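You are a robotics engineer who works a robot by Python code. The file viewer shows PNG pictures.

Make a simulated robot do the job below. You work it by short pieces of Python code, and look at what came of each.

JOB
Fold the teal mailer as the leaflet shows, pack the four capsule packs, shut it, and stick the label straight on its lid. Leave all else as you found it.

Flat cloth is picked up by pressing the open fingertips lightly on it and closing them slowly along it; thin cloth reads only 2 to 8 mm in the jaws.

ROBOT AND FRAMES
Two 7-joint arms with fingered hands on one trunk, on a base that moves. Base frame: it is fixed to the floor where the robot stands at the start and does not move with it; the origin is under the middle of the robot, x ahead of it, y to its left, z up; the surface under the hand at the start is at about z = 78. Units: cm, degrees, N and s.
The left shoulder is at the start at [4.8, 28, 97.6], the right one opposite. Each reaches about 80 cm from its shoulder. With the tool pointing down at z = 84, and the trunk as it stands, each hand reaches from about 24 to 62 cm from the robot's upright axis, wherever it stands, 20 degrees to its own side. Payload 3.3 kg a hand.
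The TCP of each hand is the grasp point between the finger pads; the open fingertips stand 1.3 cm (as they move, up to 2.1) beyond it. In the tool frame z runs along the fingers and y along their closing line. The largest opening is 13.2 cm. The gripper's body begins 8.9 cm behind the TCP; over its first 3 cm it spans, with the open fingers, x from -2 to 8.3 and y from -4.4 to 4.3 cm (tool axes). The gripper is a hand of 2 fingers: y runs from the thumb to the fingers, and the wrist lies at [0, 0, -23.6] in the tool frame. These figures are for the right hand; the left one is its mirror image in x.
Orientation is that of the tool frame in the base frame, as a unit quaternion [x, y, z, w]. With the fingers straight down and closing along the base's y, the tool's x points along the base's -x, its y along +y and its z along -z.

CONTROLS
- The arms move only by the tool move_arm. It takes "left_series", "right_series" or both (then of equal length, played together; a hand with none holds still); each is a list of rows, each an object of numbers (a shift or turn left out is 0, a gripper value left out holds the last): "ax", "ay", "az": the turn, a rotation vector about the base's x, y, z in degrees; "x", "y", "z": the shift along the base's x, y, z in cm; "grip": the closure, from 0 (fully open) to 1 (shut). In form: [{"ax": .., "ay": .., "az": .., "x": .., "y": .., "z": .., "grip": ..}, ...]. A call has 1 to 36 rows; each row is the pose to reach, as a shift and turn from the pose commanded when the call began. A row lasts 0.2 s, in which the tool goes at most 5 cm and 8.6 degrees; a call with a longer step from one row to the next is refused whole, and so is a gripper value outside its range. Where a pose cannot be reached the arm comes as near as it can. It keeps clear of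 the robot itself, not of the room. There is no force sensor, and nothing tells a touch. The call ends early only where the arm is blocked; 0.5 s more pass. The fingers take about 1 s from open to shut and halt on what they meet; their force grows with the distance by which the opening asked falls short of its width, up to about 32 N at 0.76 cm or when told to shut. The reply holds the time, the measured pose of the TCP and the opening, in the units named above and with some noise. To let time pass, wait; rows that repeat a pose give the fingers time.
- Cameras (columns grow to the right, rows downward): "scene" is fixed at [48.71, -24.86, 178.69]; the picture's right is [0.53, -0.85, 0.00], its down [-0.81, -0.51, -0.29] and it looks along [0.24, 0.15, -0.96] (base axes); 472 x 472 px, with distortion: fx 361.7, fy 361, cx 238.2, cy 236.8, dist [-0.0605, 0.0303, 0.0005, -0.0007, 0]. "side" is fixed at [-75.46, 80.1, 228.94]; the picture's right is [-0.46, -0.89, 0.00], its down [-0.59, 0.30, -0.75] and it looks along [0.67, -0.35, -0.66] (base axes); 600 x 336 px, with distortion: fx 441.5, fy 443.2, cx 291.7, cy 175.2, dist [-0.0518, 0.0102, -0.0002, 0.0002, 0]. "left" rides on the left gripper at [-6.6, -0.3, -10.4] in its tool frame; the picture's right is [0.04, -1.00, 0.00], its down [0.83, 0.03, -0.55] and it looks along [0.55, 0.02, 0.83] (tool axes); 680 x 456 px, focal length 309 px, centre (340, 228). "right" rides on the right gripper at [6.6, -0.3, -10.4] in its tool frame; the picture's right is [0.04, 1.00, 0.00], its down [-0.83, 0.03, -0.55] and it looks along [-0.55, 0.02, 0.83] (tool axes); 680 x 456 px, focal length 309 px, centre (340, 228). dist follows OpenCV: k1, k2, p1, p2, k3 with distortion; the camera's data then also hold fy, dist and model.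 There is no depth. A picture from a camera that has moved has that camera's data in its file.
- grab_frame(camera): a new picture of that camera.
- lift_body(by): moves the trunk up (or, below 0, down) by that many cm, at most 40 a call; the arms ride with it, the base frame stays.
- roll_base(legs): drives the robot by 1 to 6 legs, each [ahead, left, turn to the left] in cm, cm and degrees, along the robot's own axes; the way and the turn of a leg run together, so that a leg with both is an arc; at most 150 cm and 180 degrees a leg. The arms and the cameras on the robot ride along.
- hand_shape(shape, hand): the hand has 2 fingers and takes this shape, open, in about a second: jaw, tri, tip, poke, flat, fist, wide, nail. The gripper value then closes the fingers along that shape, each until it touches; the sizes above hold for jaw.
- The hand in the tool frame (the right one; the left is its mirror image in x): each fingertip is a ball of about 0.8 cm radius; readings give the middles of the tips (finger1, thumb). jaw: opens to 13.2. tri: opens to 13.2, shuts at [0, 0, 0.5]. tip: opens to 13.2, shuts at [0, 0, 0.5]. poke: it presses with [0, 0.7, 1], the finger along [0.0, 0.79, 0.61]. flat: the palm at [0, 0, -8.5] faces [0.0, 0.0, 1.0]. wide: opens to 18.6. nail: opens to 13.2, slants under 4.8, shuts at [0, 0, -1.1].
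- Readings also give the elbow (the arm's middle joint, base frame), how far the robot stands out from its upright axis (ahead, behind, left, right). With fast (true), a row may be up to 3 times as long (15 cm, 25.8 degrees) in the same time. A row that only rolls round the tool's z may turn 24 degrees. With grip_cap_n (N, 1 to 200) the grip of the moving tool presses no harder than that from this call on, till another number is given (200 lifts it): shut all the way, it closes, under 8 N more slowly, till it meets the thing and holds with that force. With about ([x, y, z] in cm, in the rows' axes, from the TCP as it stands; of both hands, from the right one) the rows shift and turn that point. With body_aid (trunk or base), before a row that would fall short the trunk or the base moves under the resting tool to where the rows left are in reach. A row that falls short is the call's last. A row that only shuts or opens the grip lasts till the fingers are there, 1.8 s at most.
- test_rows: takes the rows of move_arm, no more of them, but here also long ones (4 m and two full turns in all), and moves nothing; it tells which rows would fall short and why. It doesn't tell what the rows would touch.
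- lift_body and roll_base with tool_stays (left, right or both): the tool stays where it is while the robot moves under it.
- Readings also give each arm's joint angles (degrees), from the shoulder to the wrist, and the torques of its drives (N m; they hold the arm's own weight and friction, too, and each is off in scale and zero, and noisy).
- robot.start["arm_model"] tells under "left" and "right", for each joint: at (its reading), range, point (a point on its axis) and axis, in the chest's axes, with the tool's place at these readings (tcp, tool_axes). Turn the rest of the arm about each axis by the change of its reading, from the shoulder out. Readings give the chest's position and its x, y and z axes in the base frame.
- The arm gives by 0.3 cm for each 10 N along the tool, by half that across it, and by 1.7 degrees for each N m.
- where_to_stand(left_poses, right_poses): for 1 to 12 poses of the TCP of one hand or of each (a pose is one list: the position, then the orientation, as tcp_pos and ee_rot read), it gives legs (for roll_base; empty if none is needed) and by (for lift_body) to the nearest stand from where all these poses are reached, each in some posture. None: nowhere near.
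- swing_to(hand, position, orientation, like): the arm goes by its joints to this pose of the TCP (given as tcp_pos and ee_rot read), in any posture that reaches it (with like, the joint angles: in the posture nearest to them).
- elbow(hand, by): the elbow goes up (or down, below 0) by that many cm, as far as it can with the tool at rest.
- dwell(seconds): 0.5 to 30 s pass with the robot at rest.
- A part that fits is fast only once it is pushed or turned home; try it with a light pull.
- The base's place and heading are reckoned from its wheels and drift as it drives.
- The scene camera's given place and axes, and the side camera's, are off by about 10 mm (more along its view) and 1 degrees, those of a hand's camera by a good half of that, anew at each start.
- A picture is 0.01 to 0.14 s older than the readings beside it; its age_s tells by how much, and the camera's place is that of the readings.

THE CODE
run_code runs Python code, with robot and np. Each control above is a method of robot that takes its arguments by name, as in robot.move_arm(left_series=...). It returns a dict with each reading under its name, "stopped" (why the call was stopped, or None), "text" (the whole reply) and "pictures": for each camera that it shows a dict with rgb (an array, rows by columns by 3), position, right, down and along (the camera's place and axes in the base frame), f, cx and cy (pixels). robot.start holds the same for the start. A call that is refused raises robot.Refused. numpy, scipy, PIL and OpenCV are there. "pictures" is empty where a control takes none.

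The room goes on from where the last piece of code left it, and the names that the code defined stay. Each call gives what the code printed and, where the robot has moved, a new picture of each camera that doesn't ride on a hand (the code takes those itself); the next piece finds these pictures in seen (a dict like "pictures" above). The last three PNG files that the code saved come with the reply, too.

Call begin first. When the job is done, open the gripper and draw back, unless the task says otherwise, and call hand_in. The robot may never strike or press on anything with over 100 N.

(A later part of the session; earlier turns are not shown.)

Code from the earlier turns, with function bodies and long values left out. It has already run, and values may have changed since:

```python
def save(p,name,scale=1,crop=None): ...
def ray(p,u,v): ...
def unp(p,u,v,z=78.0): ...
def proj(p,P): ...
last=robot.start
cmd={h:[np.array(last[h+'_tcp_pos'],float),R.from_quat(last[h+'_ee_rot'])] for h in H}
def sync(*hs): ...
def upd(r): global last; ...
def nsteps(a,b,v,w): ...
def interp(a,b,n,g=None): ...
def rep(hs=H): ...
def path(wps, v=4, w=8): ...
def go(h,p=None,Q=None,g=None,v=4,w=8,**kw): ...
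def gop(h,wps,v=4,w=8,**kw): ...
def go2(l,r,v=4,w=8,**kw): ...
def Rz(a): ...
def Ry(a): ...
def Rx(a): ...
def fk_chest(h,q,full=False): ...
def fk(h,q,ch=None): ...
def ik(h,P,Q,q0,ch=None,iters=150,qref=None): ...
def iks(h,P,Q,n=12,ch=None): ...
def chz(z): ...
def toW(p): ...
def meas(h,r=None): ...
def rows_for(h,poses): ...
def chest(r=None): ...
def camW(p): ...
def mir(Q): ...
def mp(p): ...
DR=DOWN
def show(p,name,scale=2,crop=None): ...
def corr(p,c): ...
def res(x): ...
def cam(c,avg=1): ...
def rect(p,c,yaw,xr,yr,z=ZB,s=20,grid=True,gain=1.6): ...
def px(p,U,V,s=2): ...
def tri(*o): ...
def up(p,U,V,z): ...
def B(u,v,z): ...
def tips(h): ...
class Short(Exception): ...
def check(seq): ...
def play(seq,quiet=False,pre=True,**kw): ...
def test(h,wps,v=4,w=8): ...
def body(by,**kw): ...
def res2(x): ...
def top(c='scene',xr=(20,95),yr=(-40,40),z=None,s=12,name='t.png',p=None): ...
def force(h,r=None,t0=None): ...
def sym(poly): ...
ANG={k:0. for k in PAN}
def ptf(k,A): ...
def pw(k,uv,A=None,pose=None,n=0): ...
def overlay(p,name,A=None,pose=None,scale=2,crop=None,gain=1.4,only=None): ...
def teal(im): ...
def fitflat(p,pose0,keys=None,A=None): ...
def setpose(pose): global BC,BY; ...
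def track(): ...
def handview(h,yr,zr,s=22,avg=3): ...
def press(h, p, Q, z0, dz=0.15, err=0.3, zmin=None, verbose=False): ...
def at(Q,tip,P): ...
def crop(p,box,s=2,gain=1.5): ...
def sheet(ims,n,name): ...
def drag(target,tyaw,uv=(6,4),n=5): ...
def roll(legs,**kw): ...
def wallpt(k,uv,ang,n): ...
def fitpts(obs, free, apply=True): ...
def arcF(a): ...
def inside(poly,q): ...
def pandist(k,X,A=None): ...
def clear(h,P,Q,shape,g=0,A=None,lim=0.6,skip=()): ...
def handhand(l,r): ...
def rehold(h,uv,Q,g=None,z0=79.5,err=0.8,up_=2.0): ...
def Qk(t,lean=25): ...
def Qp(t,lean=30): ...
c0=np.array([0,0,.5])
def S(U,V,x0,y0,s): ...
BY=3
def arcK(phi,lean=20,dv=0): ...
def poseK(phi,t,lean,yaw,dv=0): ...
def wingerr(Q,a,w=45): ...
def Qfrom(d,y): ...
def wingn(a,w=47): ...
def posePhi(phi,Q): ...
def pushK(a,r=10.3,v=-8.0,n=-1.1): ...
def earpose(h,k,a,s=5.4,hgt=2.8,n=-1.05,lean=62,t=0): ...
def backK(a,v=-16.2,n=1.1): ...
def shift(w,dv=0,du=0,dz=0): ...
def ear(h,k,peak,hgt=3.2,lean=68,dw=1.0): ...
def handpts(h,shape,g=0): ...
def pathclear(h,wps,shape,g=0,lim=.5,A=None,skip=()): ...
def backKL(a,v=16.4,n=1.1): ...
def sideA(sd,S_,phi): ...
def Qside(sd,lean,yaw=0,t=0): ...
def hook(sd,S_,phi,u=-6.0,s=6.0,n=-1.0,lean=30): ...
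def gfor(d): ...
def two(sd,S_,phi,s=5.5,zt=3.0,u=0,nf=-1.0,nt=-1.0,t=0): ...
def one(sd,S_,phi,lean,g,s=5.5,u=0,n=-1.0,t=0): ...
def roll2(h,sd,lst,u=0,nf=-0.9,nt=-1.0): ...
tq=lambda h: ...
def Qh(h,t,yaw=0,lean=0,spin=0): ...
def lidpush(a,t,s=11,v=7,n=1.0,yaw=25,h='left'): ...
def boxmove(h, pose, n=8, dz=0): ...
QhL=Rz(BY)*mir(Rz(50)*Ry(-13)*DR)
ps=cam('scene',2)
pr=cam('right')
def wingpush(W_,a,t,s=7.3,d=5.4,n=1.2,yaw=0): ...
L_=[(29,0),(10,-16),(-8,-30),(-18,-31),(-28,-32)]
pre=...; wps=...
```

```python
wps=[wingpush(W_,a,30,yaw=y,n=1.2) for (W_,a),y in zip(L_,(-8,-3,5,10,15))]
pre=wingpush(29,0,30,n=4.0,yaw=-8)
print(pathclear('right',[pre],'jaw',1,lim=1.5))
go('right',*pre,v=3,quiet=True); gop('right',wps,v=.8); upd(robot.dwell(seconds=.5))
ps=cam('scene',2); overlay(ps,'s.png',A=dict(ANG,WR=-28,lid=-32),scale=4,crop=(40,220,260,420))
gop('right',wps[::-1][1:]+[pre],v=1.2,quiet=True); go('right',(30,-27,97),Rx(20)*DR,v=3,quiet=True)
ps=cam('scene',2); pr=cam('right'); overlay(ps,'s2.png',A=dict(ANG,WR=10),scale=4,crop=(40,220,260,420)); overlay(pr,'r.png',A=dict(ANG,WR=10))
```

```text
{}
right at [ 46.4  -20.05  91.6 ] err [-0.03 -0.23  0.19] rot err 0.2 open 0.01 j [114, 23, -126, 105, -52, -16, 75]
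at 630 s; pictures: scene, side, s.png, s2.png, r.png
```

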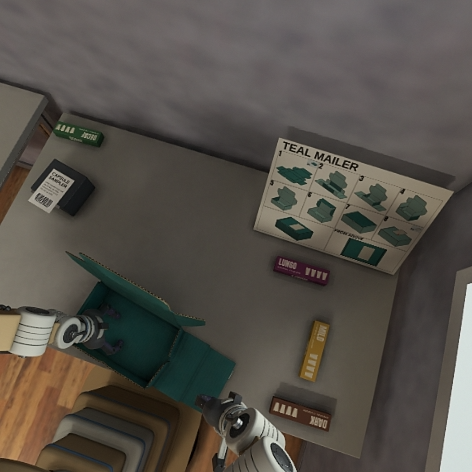

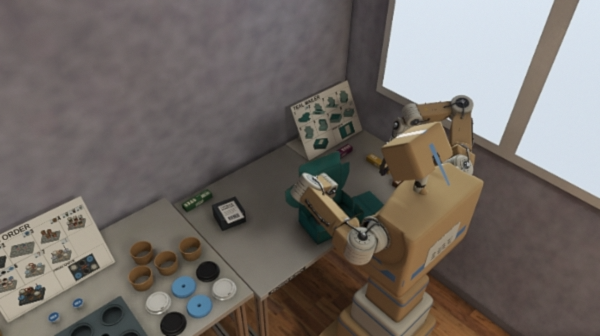

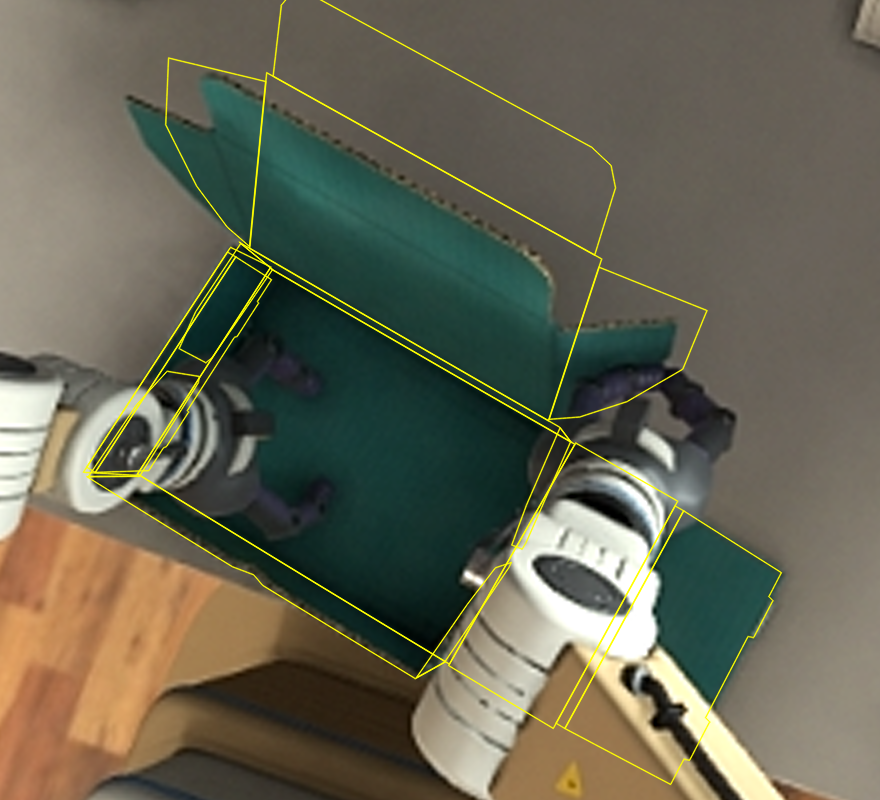

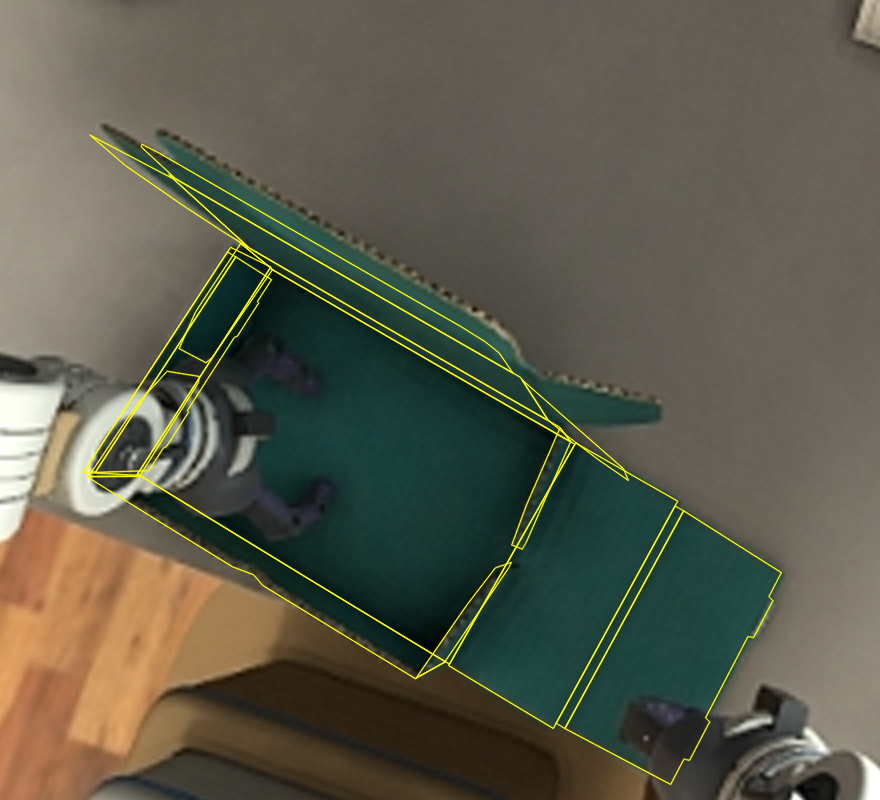

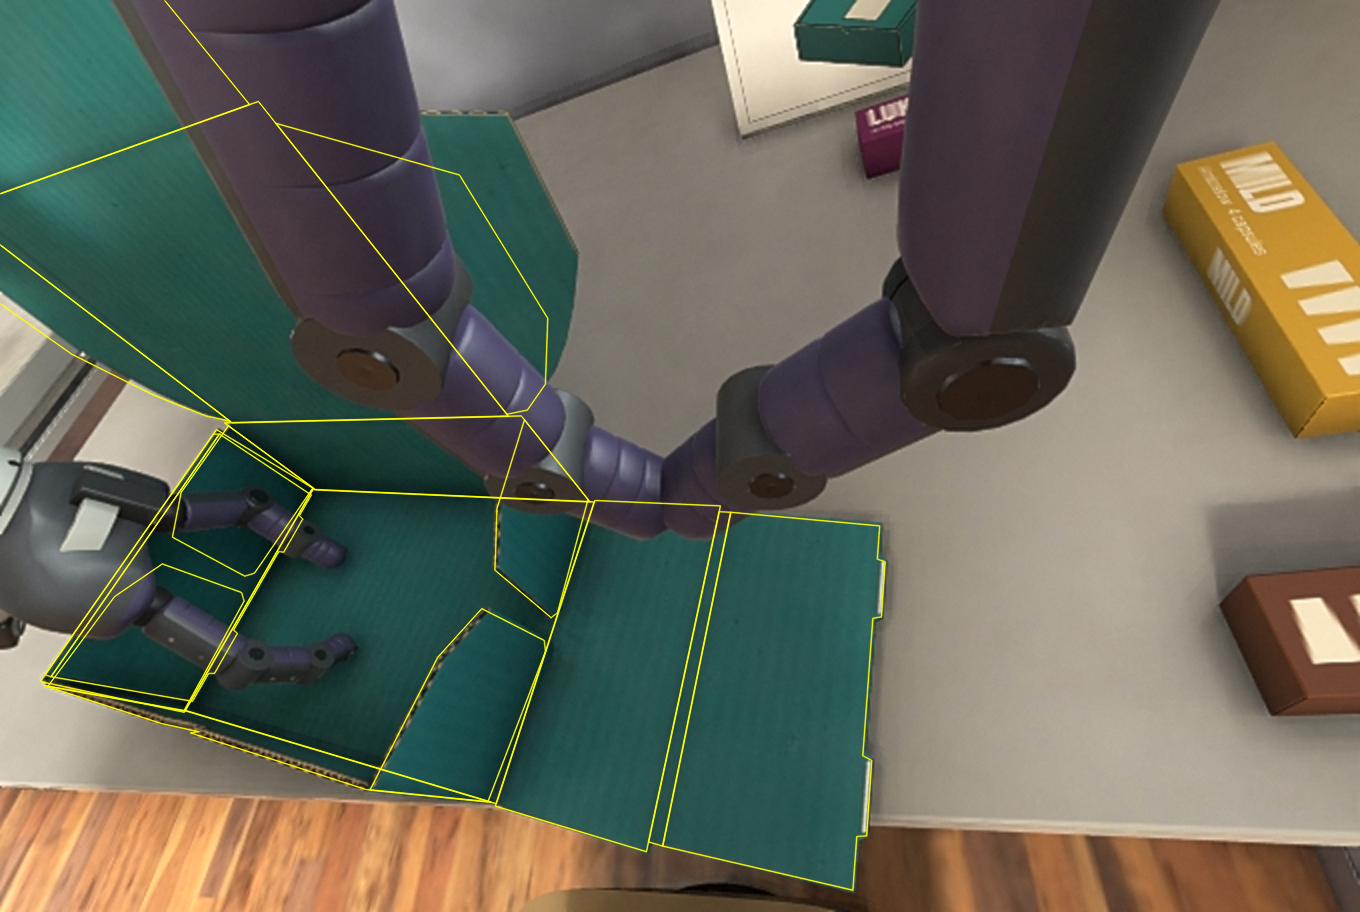

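```python
fitpts([(pr,'WR',(28,-18.05),512,113),(pr,'WR',(22.4,-18.05),578,252),(ps,'WR',(28,-18.05),*S(661,405,40,220,4)),(ps,'WL',(28,18.05),*S(103,126,40,220,4))],['WR','lid'])
go('right',(24,-38,92),Qside('R',30),v=3,quiet=True)
upd(robot.hand_shape(shape='poke',hand='right'))
w_out=hook('R',0,0,u=-6.4,s=9.5,n=-1.5); w_in=hook('R',0,0,u=-6.4,s=6,n=-1.5)
print(w_out[0],w_in[0],clear('right',*w_in,'poke',0,lim=1))
seq1=[hook('R',S_,ph,u=u,s=6,n=-1.0) for S_,ph,u in [(5,3,-6.4),(12,8,-6.4),(20,14,-6.2),(30,22,-5.9),(40,28,-5.5),(50,30,-5.2),(60,30,-4.9),(70,27,-4.7),(80,27,-4.5),(89,30,-4.5)]]
for (S_,ph),w in zip([(5,3),(12,8),(20,14),(30,22),(40,28),(50,30),(60,30),(70,27),(80,27),(89,30)],seq1): print(S_,ph,clear('right',*w,'poke',0,sideA('R',S_,ph),lim=.6),handhand((*meas('left'),'jaw',.6),(*w,'poke',0)))
test('right',[shift(w_out,-2,-1,6),w_out,w_in]+seq1)
```

```text
{'WR': -21.34, 'lid': -4.2} res [ 0.4  0.2 -0.6 -1.7 -0.5 -2.8 -1.3 -0.1]
[ 23.84 -29.88  77.03] [ 24.5  -26.44  77.03] {'IR:thmid': 0.4, 'IR:thdist': 0.5, 'IR:thdistTIP': 0.5}
5 3 {'IR:thmid': 0.2, 'IR:thdist': 0.2, 'IR:thdistTIP': 0.1} (23.0, 'f1prox', 'f1prox')
12 8 {'IR:thdist': 0.4, 'IR:thdistTIP': 0.1} (23.0, 'f1prox', 'f1prox')
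20 14 {'IR:thdistTIP': 0.1} (22.8, 'f1prox', 'f1prox')
30 22 {'IR:thdistTIP': 0.1} (22.1, 'f1prox', 'f1mid')
40 28 {'IR:thdistTIP': 0.1} (20.4, 'palm', 'f1prox')
50 30 {'IR:thdistTIP': 0.1} (18.5, 'palm', 'f1prox')
60 30 {'IR:thdistTIP': 0.1} (16.7, 'palm', 'f1prox')
70 27 {'IR:thdistTIP': 0.0} (14.5, 'wrist2', 'f1prox')
80 27 {'IR:thdistTIP': 0.0} (12.0, 'wrist2', 'f1prox')
89 30 {'IR:thdistTIP': 0.0} (9.5, 'wrist2', 'f1prox')
right True
at 634 s; pictures: scene, side
```

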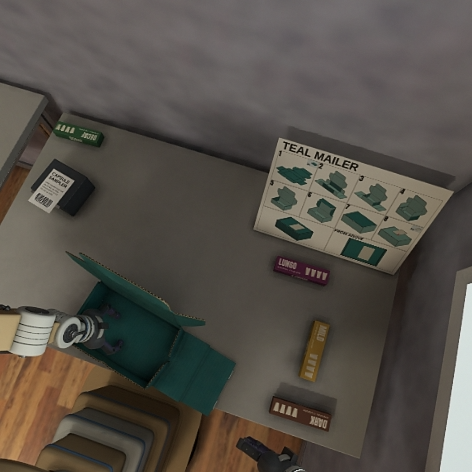

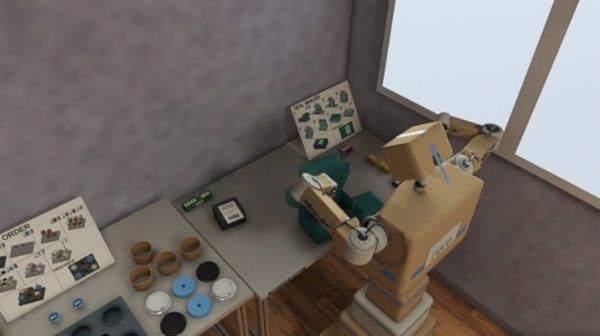

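```python
def elb(h):
    e=np.array(last[h+'_elbow']); return np.round(Rz(-14.7).apply(e-[1.92,-7.18,0]),1)
print(elb('right'))
gop('right',[shift(w_out,-2,-1,6),w_out],v=2); print(elb('right'))
pr=cam('right'); overlay(pr,'r.png')
```

```text
[  0.7 -57.1 119.1]
right at [ 23.72 -29.99  77.15] err [-0.12 -0.11  0.12] rot err 0.3 open 0.01 j [93, 72, -133, 118, -30, 3, 47]
[  8.9 -55.3 116.7]
at 637 s; pictures: scene, side, r.png
```

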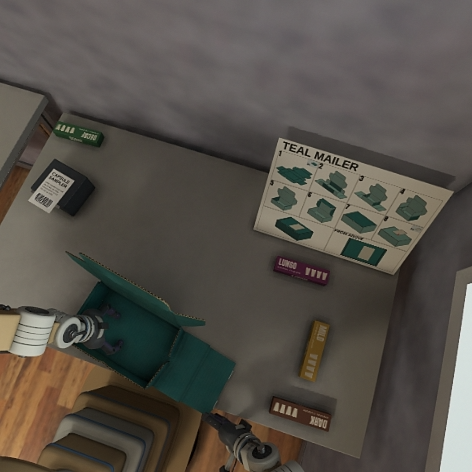

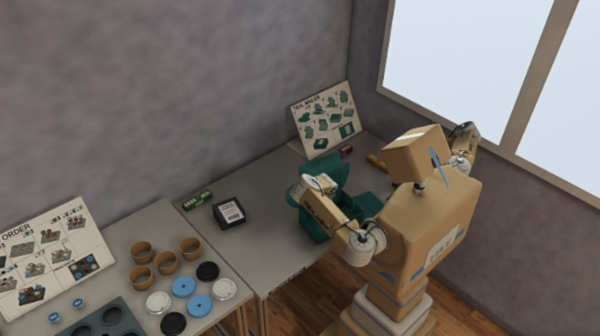

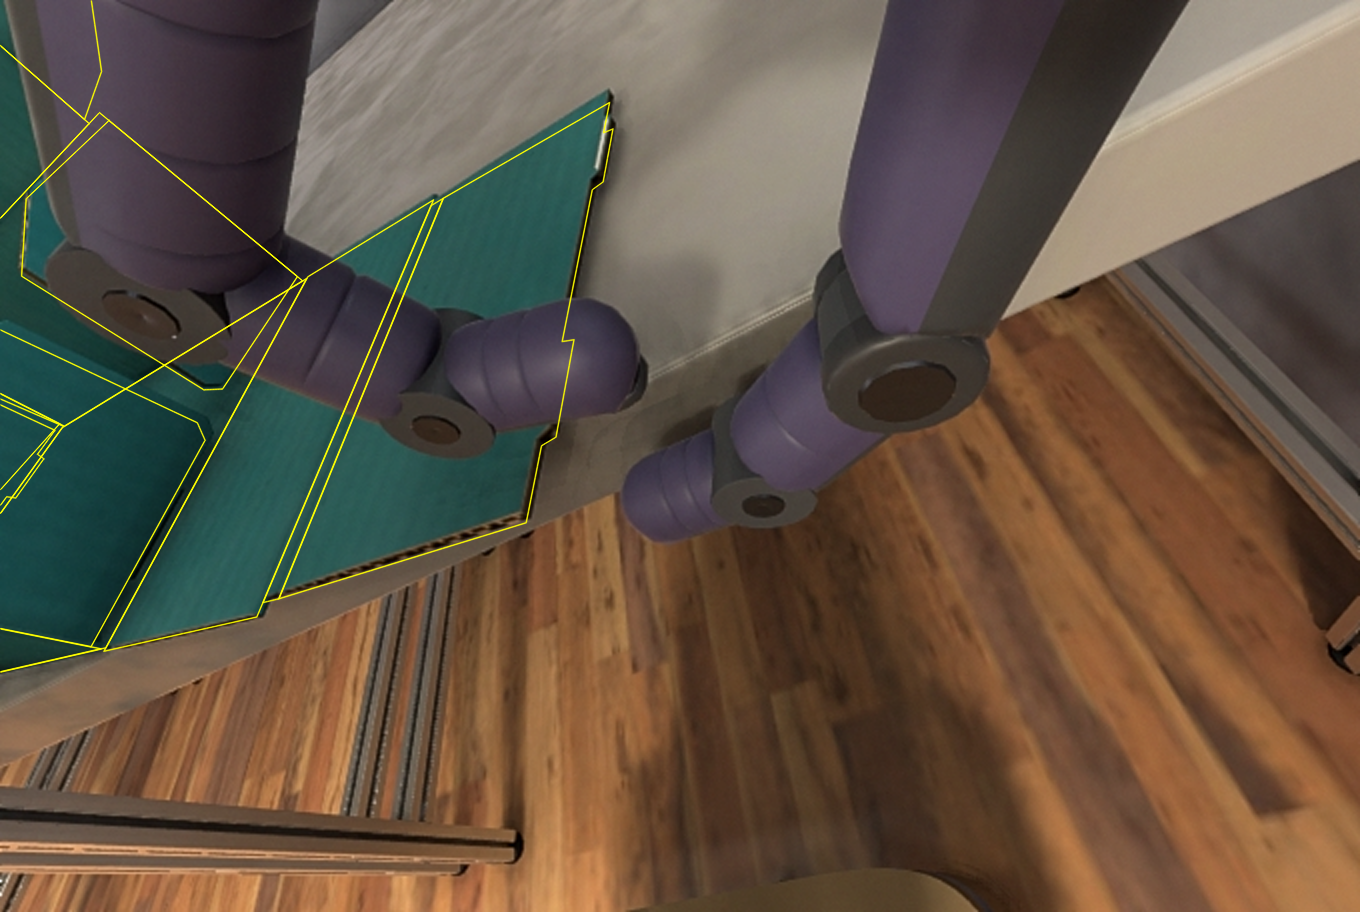

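```python
go('right',*w_in,v=.8); gop('right',seq1[:6],v=1.0)
pr=cam('right'); ps=cam('scene'); A=sideA('R',50,30)
overlay(pr,'r.png',A=A); overlay(ps,'s.png',A=A,scale=4,crop=(40,220,300,460))
```

```text
right at [ 24.38 -26.72  77.17] err [-0.12 -0.28  0.14] rot err 0.3 open 0.01 j [87, 68, -125, 120, -31, -2, 52]
right at [ 27.03 -19.72  90.92] err [-0.   -0.08  0.06] rot err 0.3 open 0.01 j [106, 60, -111, 133, -49, 3, 83]
at 643 s; pictures: scene, side, r.png, s.png
```

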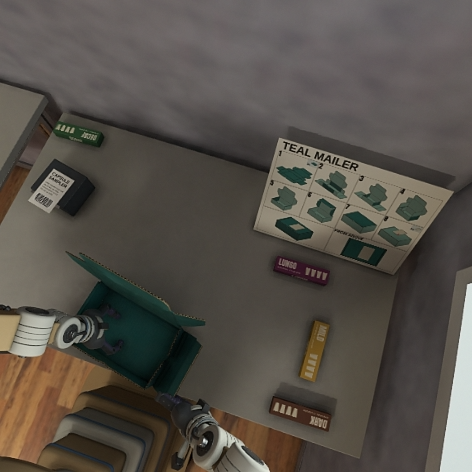

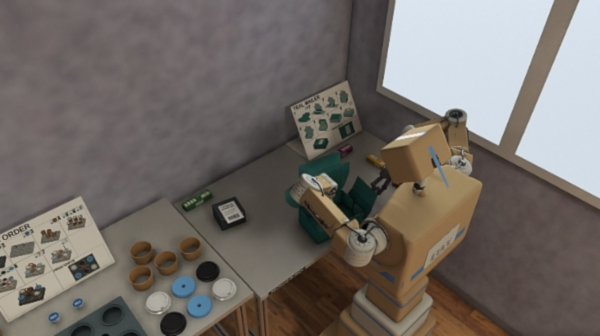

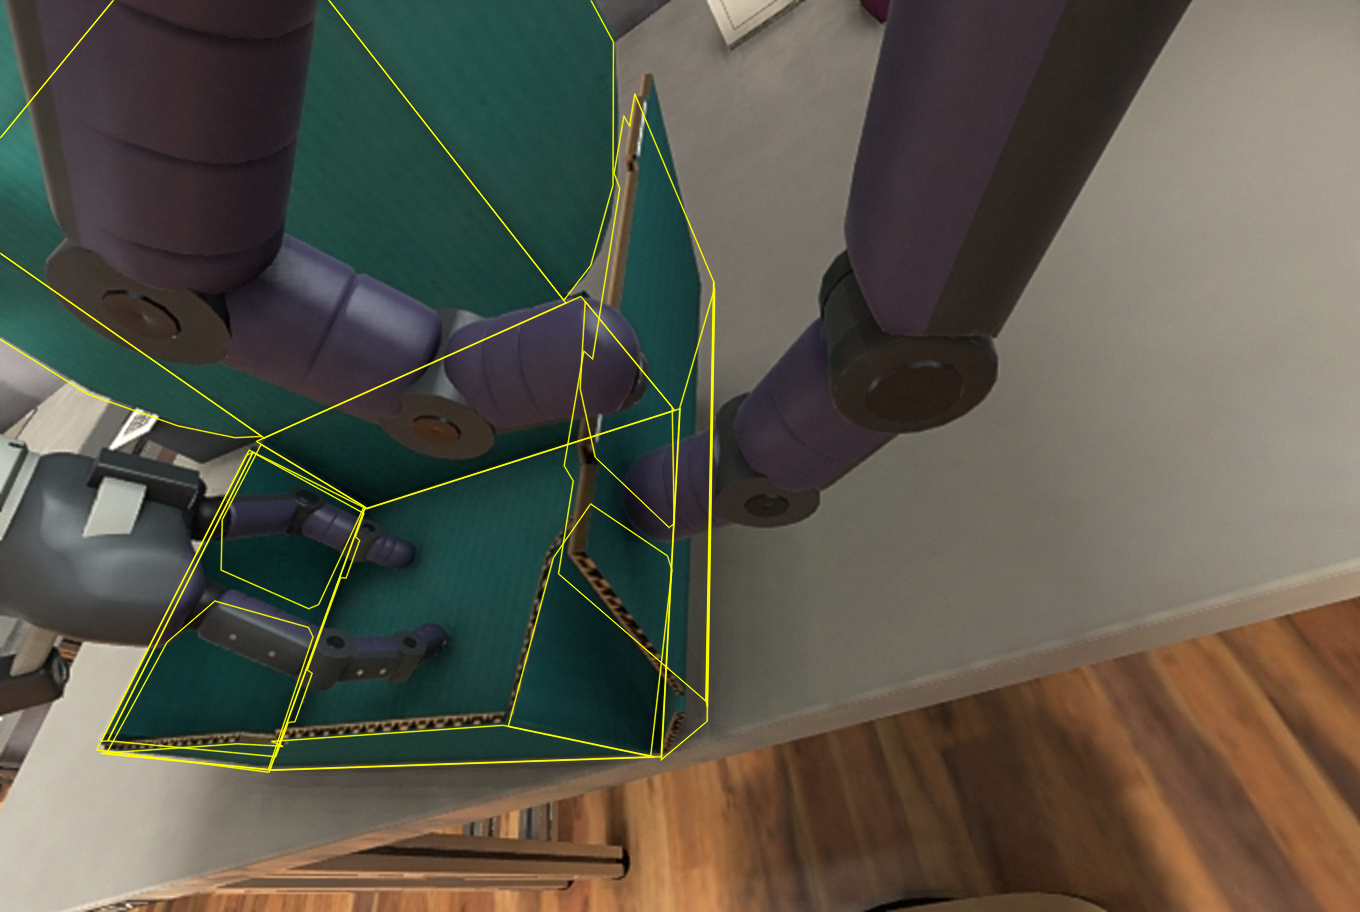

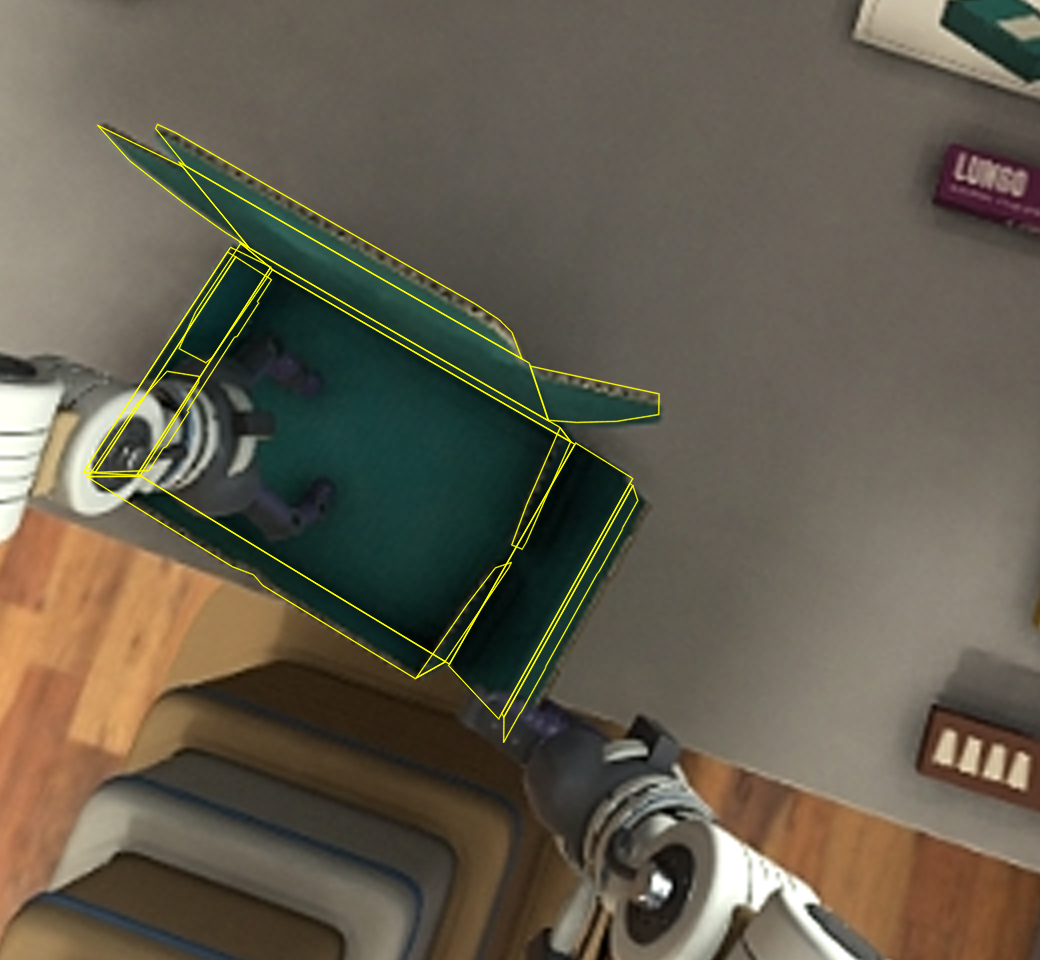

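```python
L2=[(42,28,5.9,-4.3),(54,25,5.8,-4.2),(66,22,5.7,-4),(78,19,5.7,-4),(90,15.5,5.7,-4),(97,13,5.7,-4),(104,10,5.7,-4),(110,8,5.7,-4),(115,6,5.7,-4)]
seq2=[hook('R',90,ph,u=u,s=s,lean=l) for ph,l,s,u in L2]
for (ph,*_),w in zip(L2,seq2): print(ph,clear('right',*w,'poke',0,sideA('R',90,ph),lim=.3),handhand((*meas('left'),'jaw',.6),(*w,'poke',0)))
print(test('right',seq1[6:]+seq2))
gop('right',seq1[6:]+seq2[:4],v=.9)
pr=cam('right'); overlay(pr,'r.png',A=sideA('R',90,78))
```

```text
42 {'IR:thdistTIP': 0.0} (8.0, 'wrist2', 'f1prox')
54 {'IR:thdistTIP': 0.0} (6.9, 'palm', 'f1mid')
66 {'IR:thdistTIP': -0.0} (5.4, 'palm', 'f1prox')
78 {'IR:thdistTIP': -0.0} (4.0, 'palm', 'f1prox')
90 {'IR:thdistTIP': -0.0} (2.7, 'palm', 'f1prox')
97 {'IR:thdist': 0.2, 'IR:thdistTIP': -0.0} (2.2, 'palm', 'f1prox')
104 {'IR:thmid': 0.2, 'IR:thdist': 0.2, 'IR:thdistTIP': -0.0} (1.8, 'palm', 'f1prox')
110 {'IR:thmid': 0.0, 'IR:thdist': 0.1, 'IR:thdistTIP': -0.0} (1.4, 'palm', 'f1prox')
115 {'IR:thmid': -0.1, 'IR:thdist': 0.0, 'IR:thdistTIP': -0.0} (1.2, 'palm', 'f1prox')
right True 
True
right at [30.59 -6.89 89.29] err [-0.11  0.02  0.17] rot err 0.3 open 0.01 j [104, 21, -107, 115, -55, 0, 105]
at 647 s; pictures: scene, side, r.png
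```

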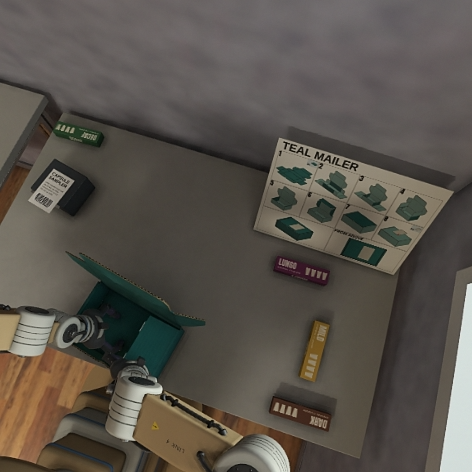

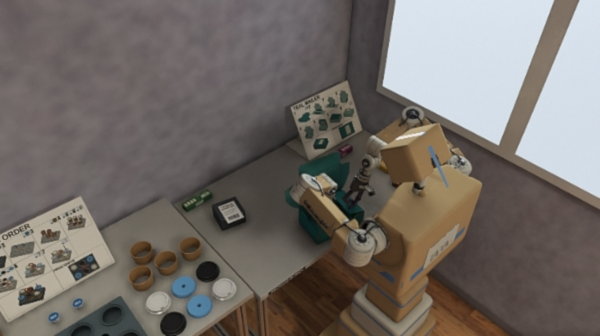

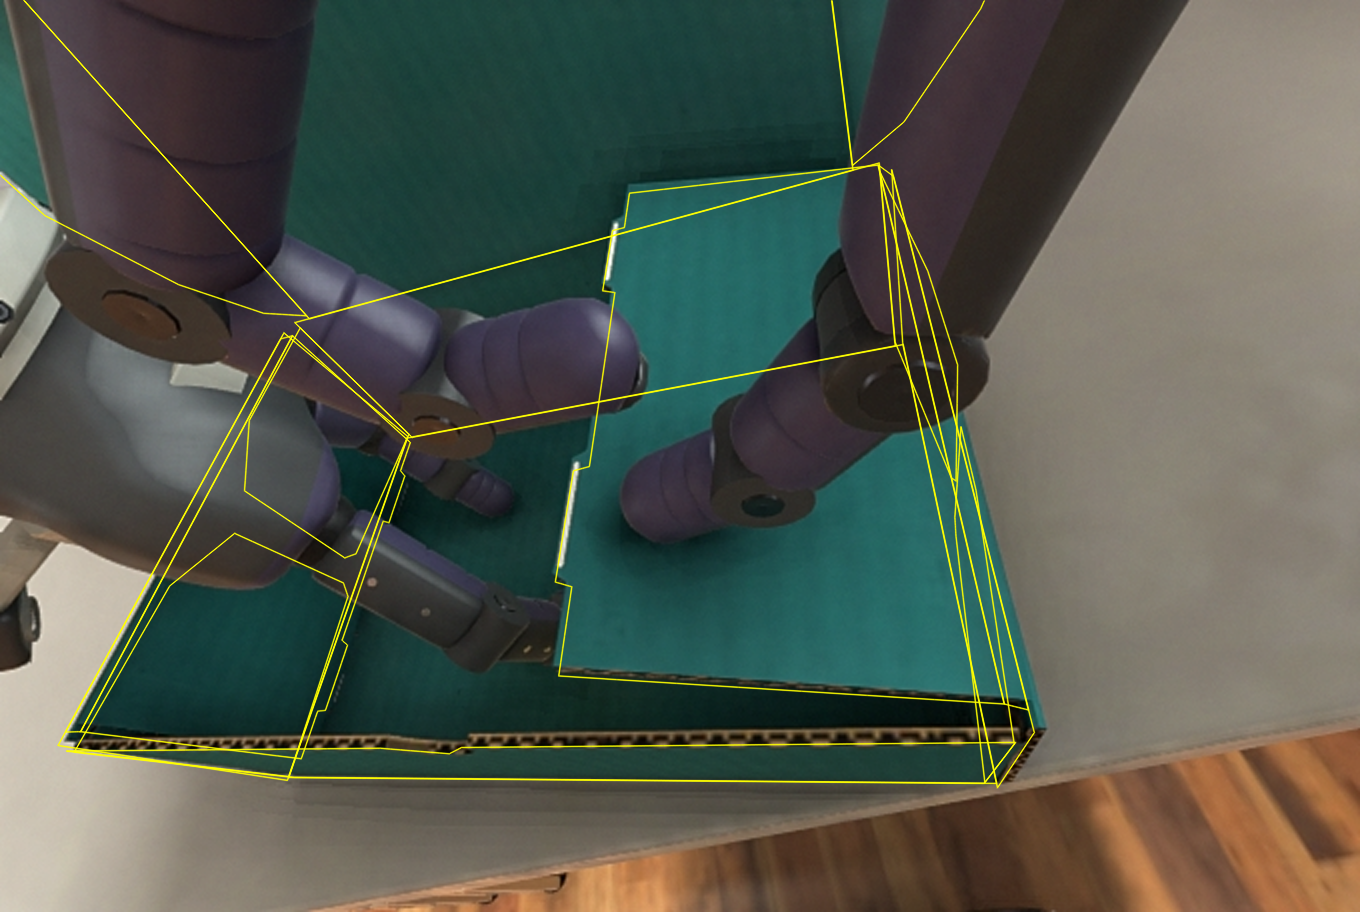

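```python
gop('right',seq2[4:],v=.7); upd(robot.dwell(seconds=.5))
p1=cam('right')
bk=[hook('R',S_,ph,u=-4,s=5.7,lean=l) for S_,ph,l in [(90,105,10),(90,95,14),(87,82,20),(80,68,28),(70,56,35),(58,46,42)]]
gop('right',bk,v=1.2,quiet=True)
go('right',*shift(bk[-1],-6,1,3),v=2)
pr=cam('right'); A=sideA('R',65,62)
overlay(p1,'a.png',A=sideA('R',90,115)); overlay(pr,'r.png',A=A)
```

```text
right at [30.71 -6.44 85.56] err [-0.08  0.01  0.19] rot err 0.3 open 0.01 j [104, 6, -112, 102, -61, 6, 107]
right at [ 28.53 -22.7   94.55] err [-0.17 -0.12  0.05] rot err 0.2 open 0.01 j [104, 75, -106, 128, -46, 17, 69]
at 655 s; pictures: scene, side, a.png, r.png
```

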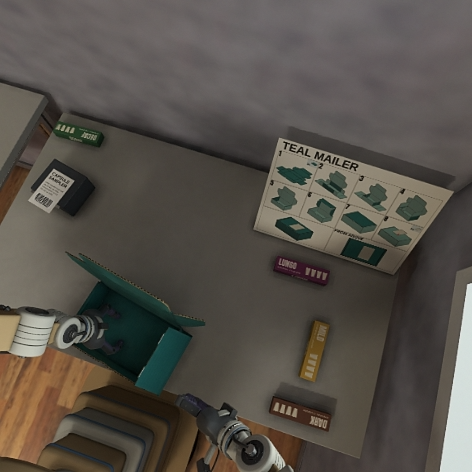

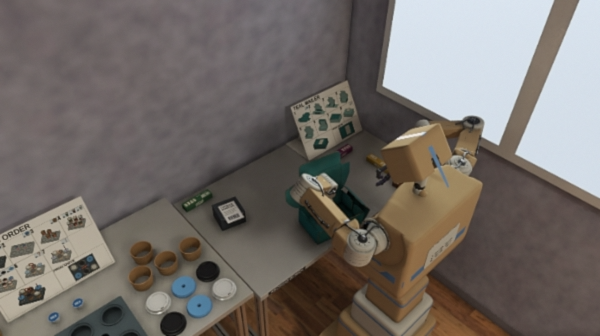

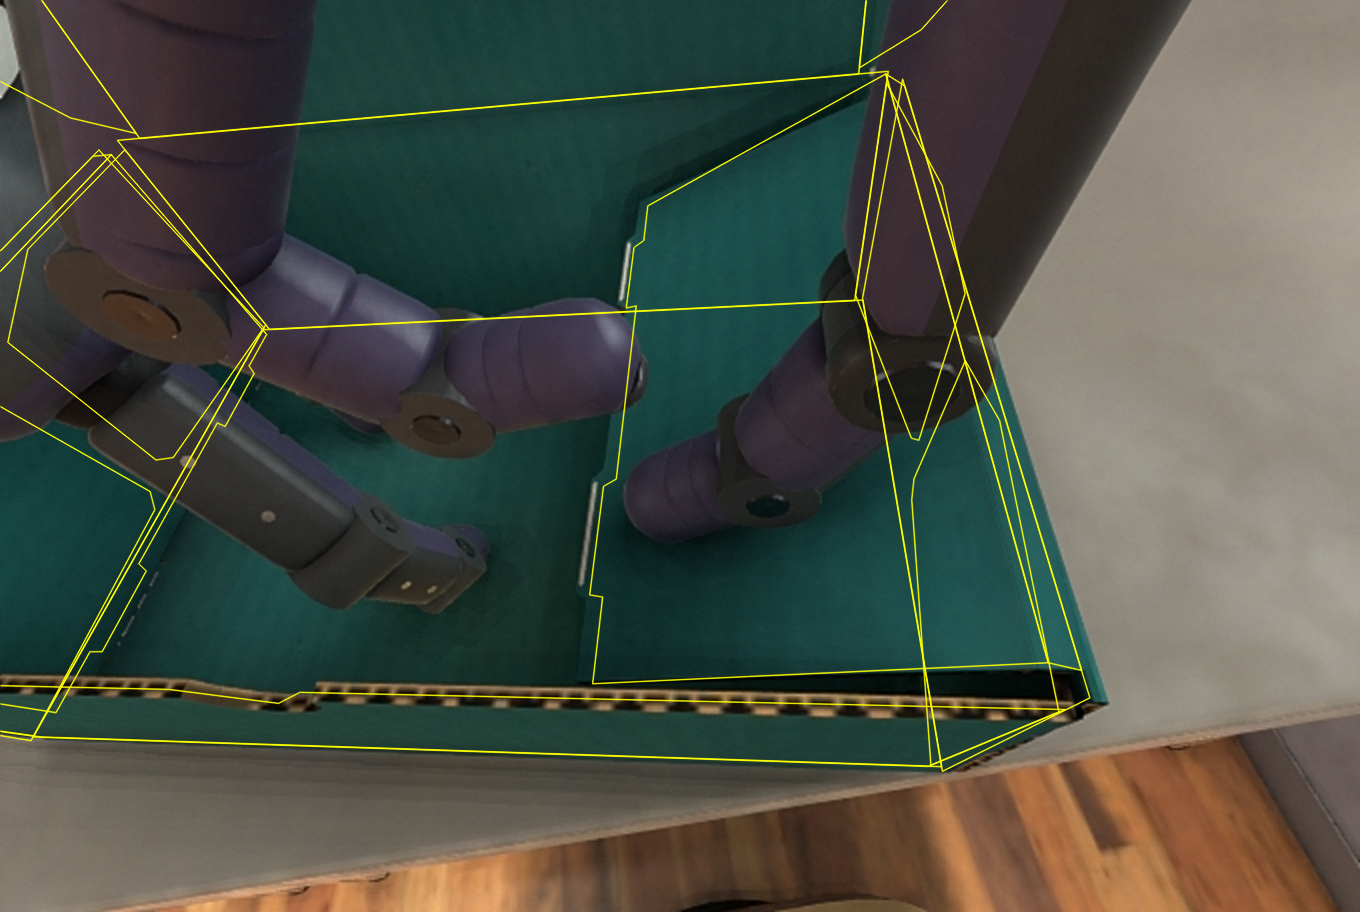

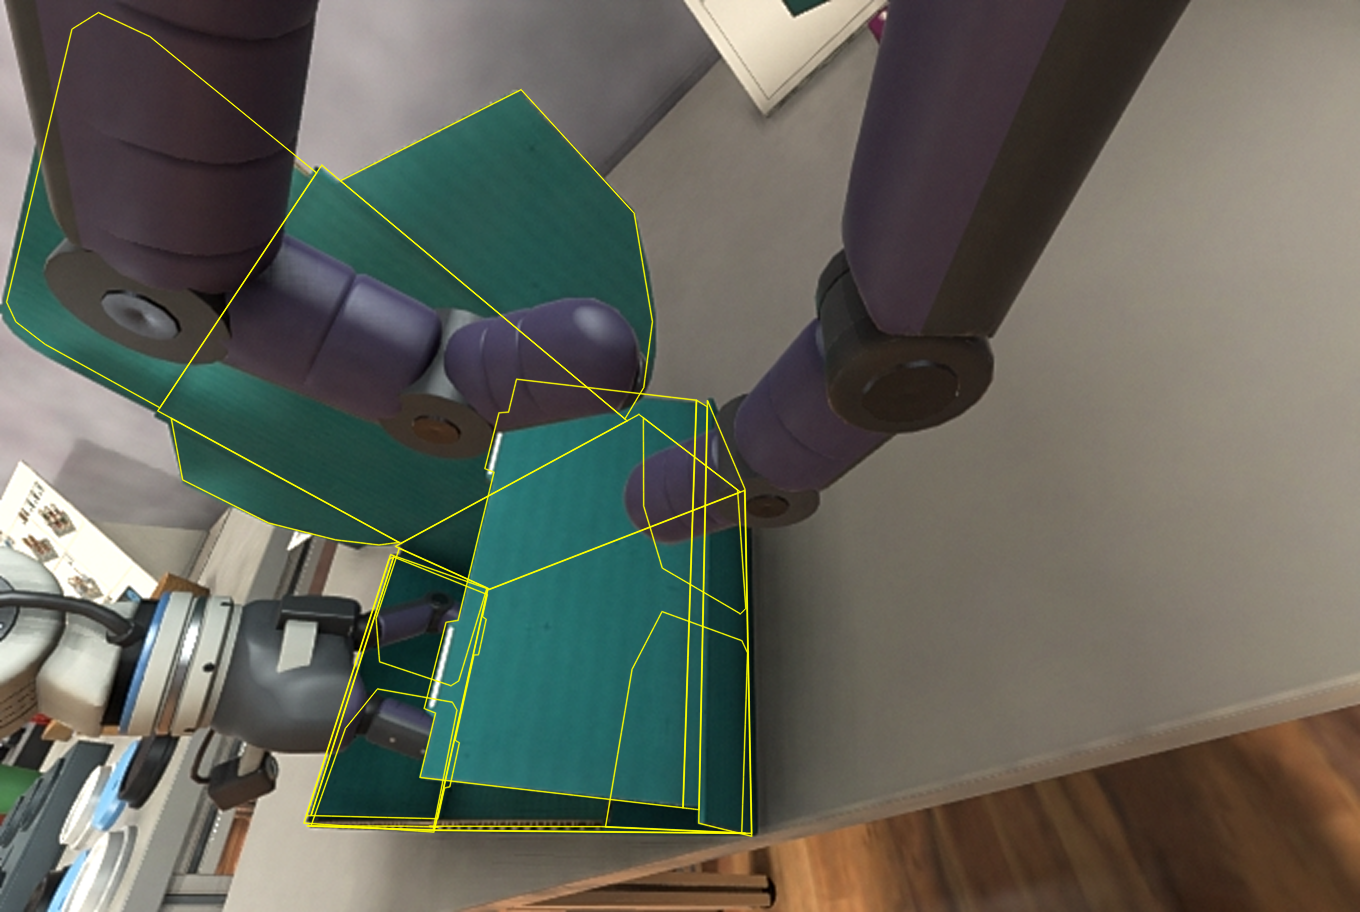

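```python
ANG.update(SR=65,PR=30,IR=32)
w=shift(cmd['right'],-2,1,1); go('right',*w,v=2,quiet=True)
print(clear('right',*cmd['right'],'jaw',0,lim=2))
upd(robot.hand_shape(shape='jaw',hand='right'))
go('right',g=.45,quiet=True,grip_cap_n=30)
w0=one('R',65,62,50,.45,n=-4)
seqA=[one('R',S_,phi,lean,.45) for S_,phi,lean in [(65,62,50),(72,66,50),(80,72,47),(87,78,42)]]
seqB=[two('R',90,phi,zt=zt,nt=-1.05)[0] for phi,zt in [(90,4.6),(120,4),(150,3),(180,2.5)]]
print(pathclear('right',[w0],'jaw',.45,lim=1.5),[handhand((*meas('left'),'jaw',.6),(w[0],w[1],'jaw',w[2])) for w in seqB])
assert test('right',[w0]+seqA+seqB)
go('right',*w0,v=2,quiet=True)
gop('right',[(w[0],w[1],None) for w in seqA+seqB[:1]],v=.8)
roll2('right','R',[(98,4.45),(108,4.25),(118,4.0),(127,3.8),(135,3.5)])
p1=cam('right'); p2=cam('left')
overlay(p1,'r.png',A=sideA('R',90,135)); overlay(p2,'l.png',A=sideA('R',90,135),gain=1.8)
```

```text
{}
{} [(6.8, 'f1prox', 'f1distTIP'), (5.9, 'f1prox', 'f1mid'), (6.2, 'f1mid', 'f1mid'), (7.0, 'f1mid', 'f1prox')]
right True 
right at [ 34.04 -11.04  85.6 ] err [-0.02 -0.19  0.05] rot err 0.5 open 7.17 j [95, 40, -113, 113, -36, 0, 80]
98 g 0.50 want 8.1 got 5.1 err [-0.22 -0.48 -0.15]
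108 g 0.53 want 7.7 got 7.9 err [-0.04  0.07  0.02]
118 g 0.57 want 7.2 got 7.6 err [-0.1  -0.23  0.19]
127 g 0.61 want 6.7 got 6.8 err [ 0.04 -0.24  0.14]
135 g 0.64 want 6.3 got 6.4 err [-0.06 -0.19  0.27]
at 668 s; pictures: scene, side, r.png, l.png
```

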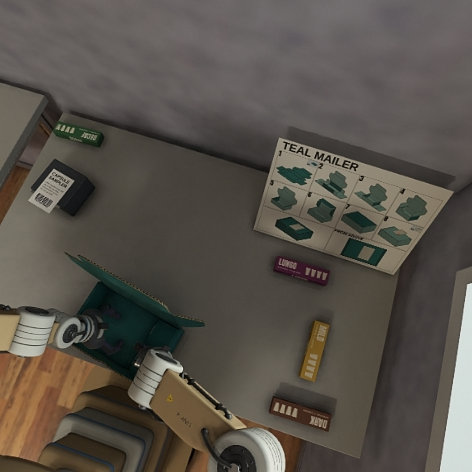

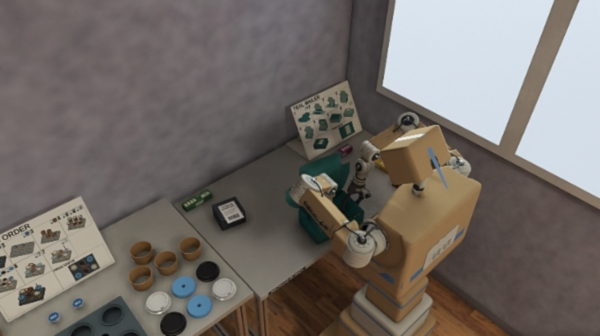

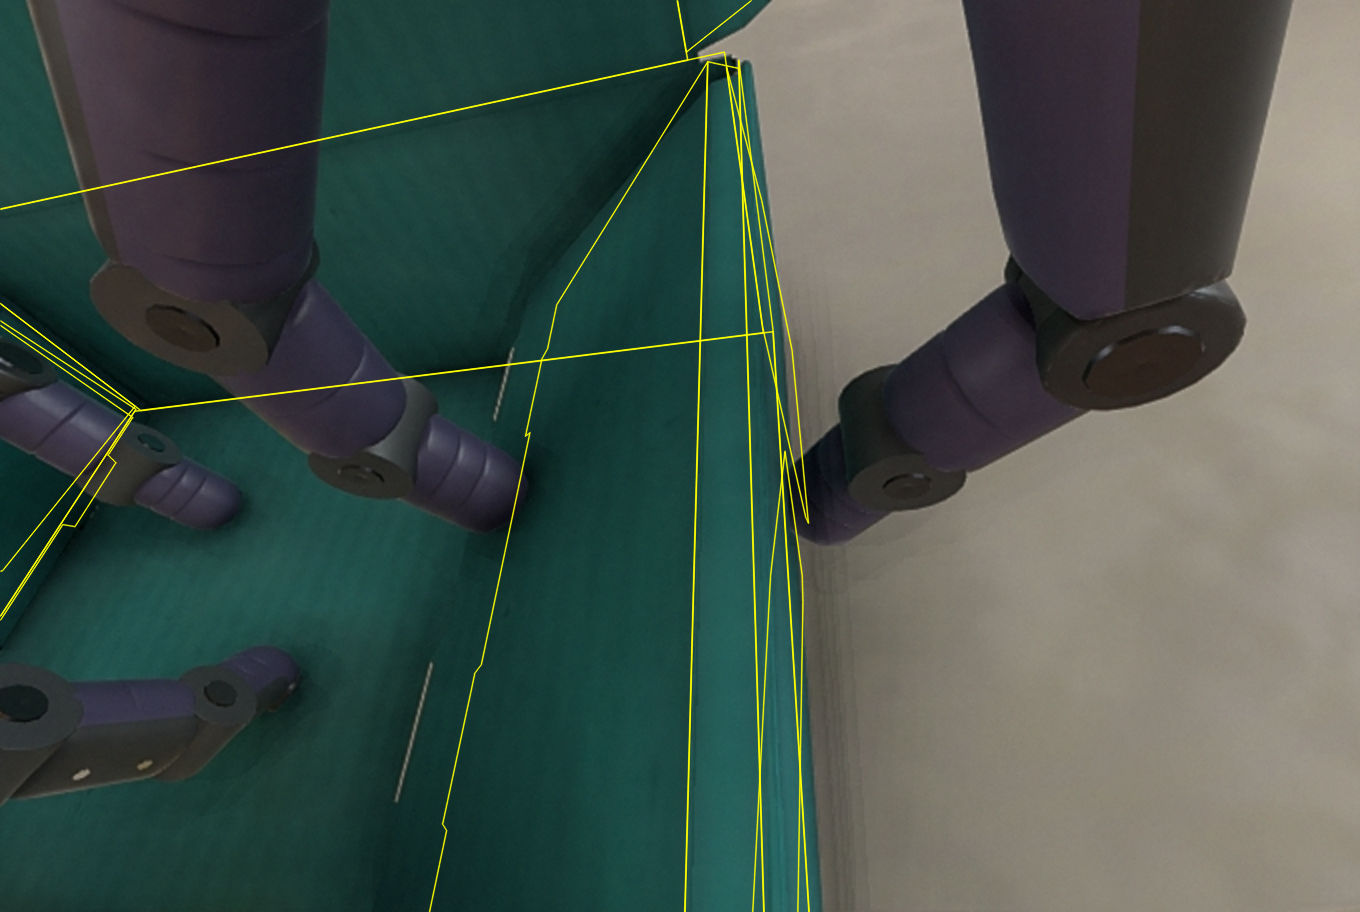

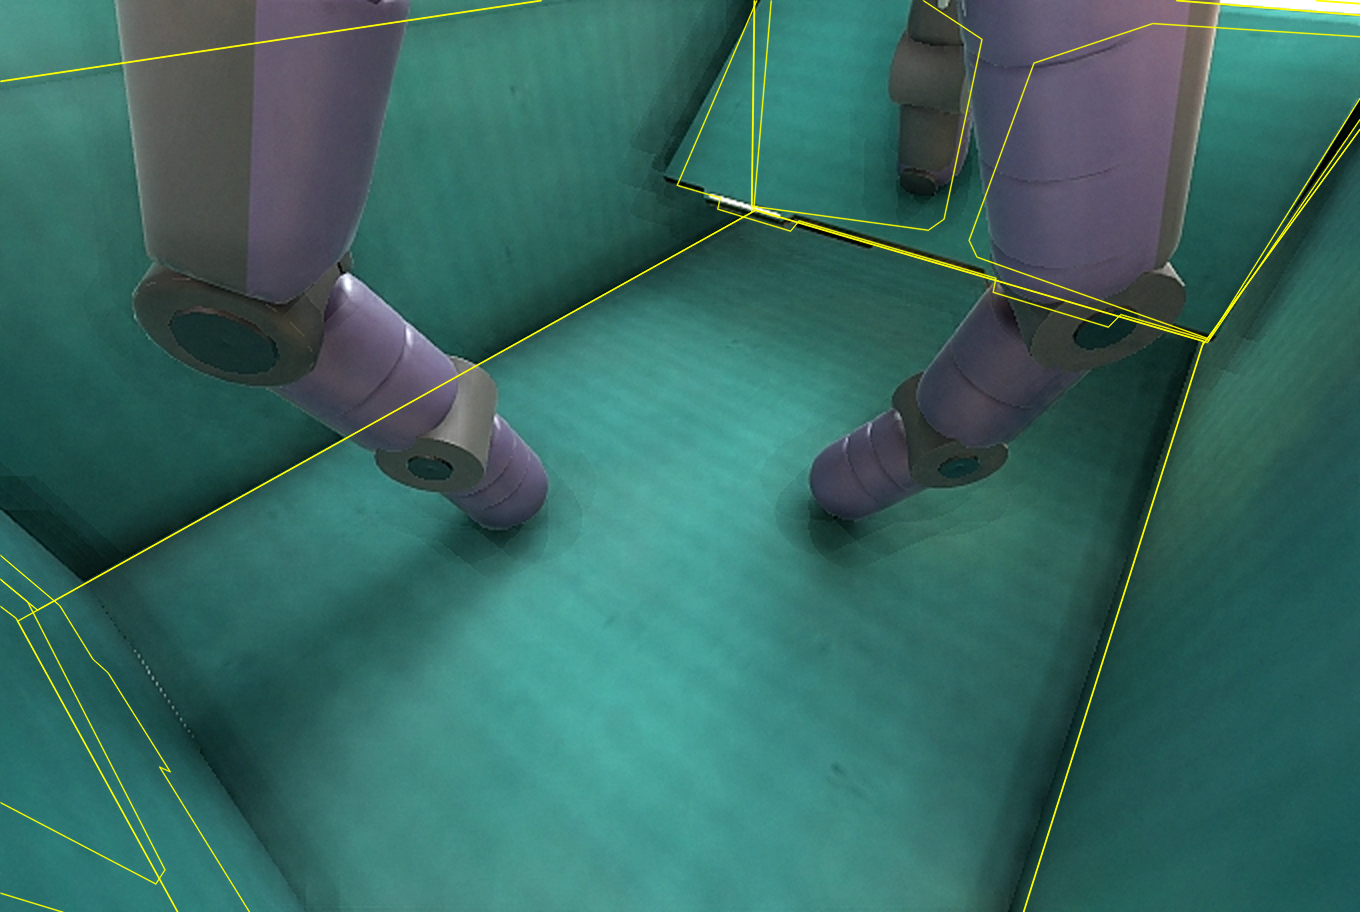

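```python
roll2('right','R',[(143,3.25),(151,3.0),(159,2.8),(166,2.6)])
p0=cam('left',2)
w,lean,d=two('R',90,176,zt=2.4,nf=-.9,nt=-1.0)
go('right',w[0],Qside('R',0),.84,v=.5,w=3,quiet=True); print(last['right_fingertips'])
go('right',g=1.0,grip_cap_n=30); upd(robot.dwell(seconds=1)); print(last['right_fingertips']); rep()
p1=cam('right'); p2=cam('left',2)
overlay(p1,'r.png',A=sideA('R',90,180)); sheet([crop(p0,(320,40,520,180),4,1.7),crop(p2,(320,40,520,180),4,1.7)],2,'a.png')
```

```text
143 g 0.69 want 5.7 got 5.5 err [-0.26 -0.17  0.14]
151 g 0.72 want 5.1 got 5.2 err [-0.08 -0.09  0.08]
159 g 0.76 want 4.5 got 3.6 err [-0.13 -0.07  0.26]
166 g 0.79 want 3.9 got 3.9 err [-0.27  0.1   0.09]
[[-0.03, 1.57, 0.32], [-0.04, -1.69, 0.31]]
right at [ 33.74 -12.31  81.31] err [0.01 0.23 0.21] rot err 0.5 open 2.28 j [98, 8, -119, 93, -62, 5, 96]
[[0.01, 0.76, 0.12], [0.02, -1.22, 0.15]]
left at [36.53  1.99 79.81] err [-0.01 -0.05  1.01] rot err 0.4 open 5.32 j [99, -4, -127, 84, -41, 4, 30]
right at [ 33.57 -12.57  81.15] err [-0.17 -0.03  0.05] rot err 0.2 open 1.76 j [98, 8, -119, 93, -62, 5, 96]
at 674 s; pictures: scene, side, r.png, a.png
```

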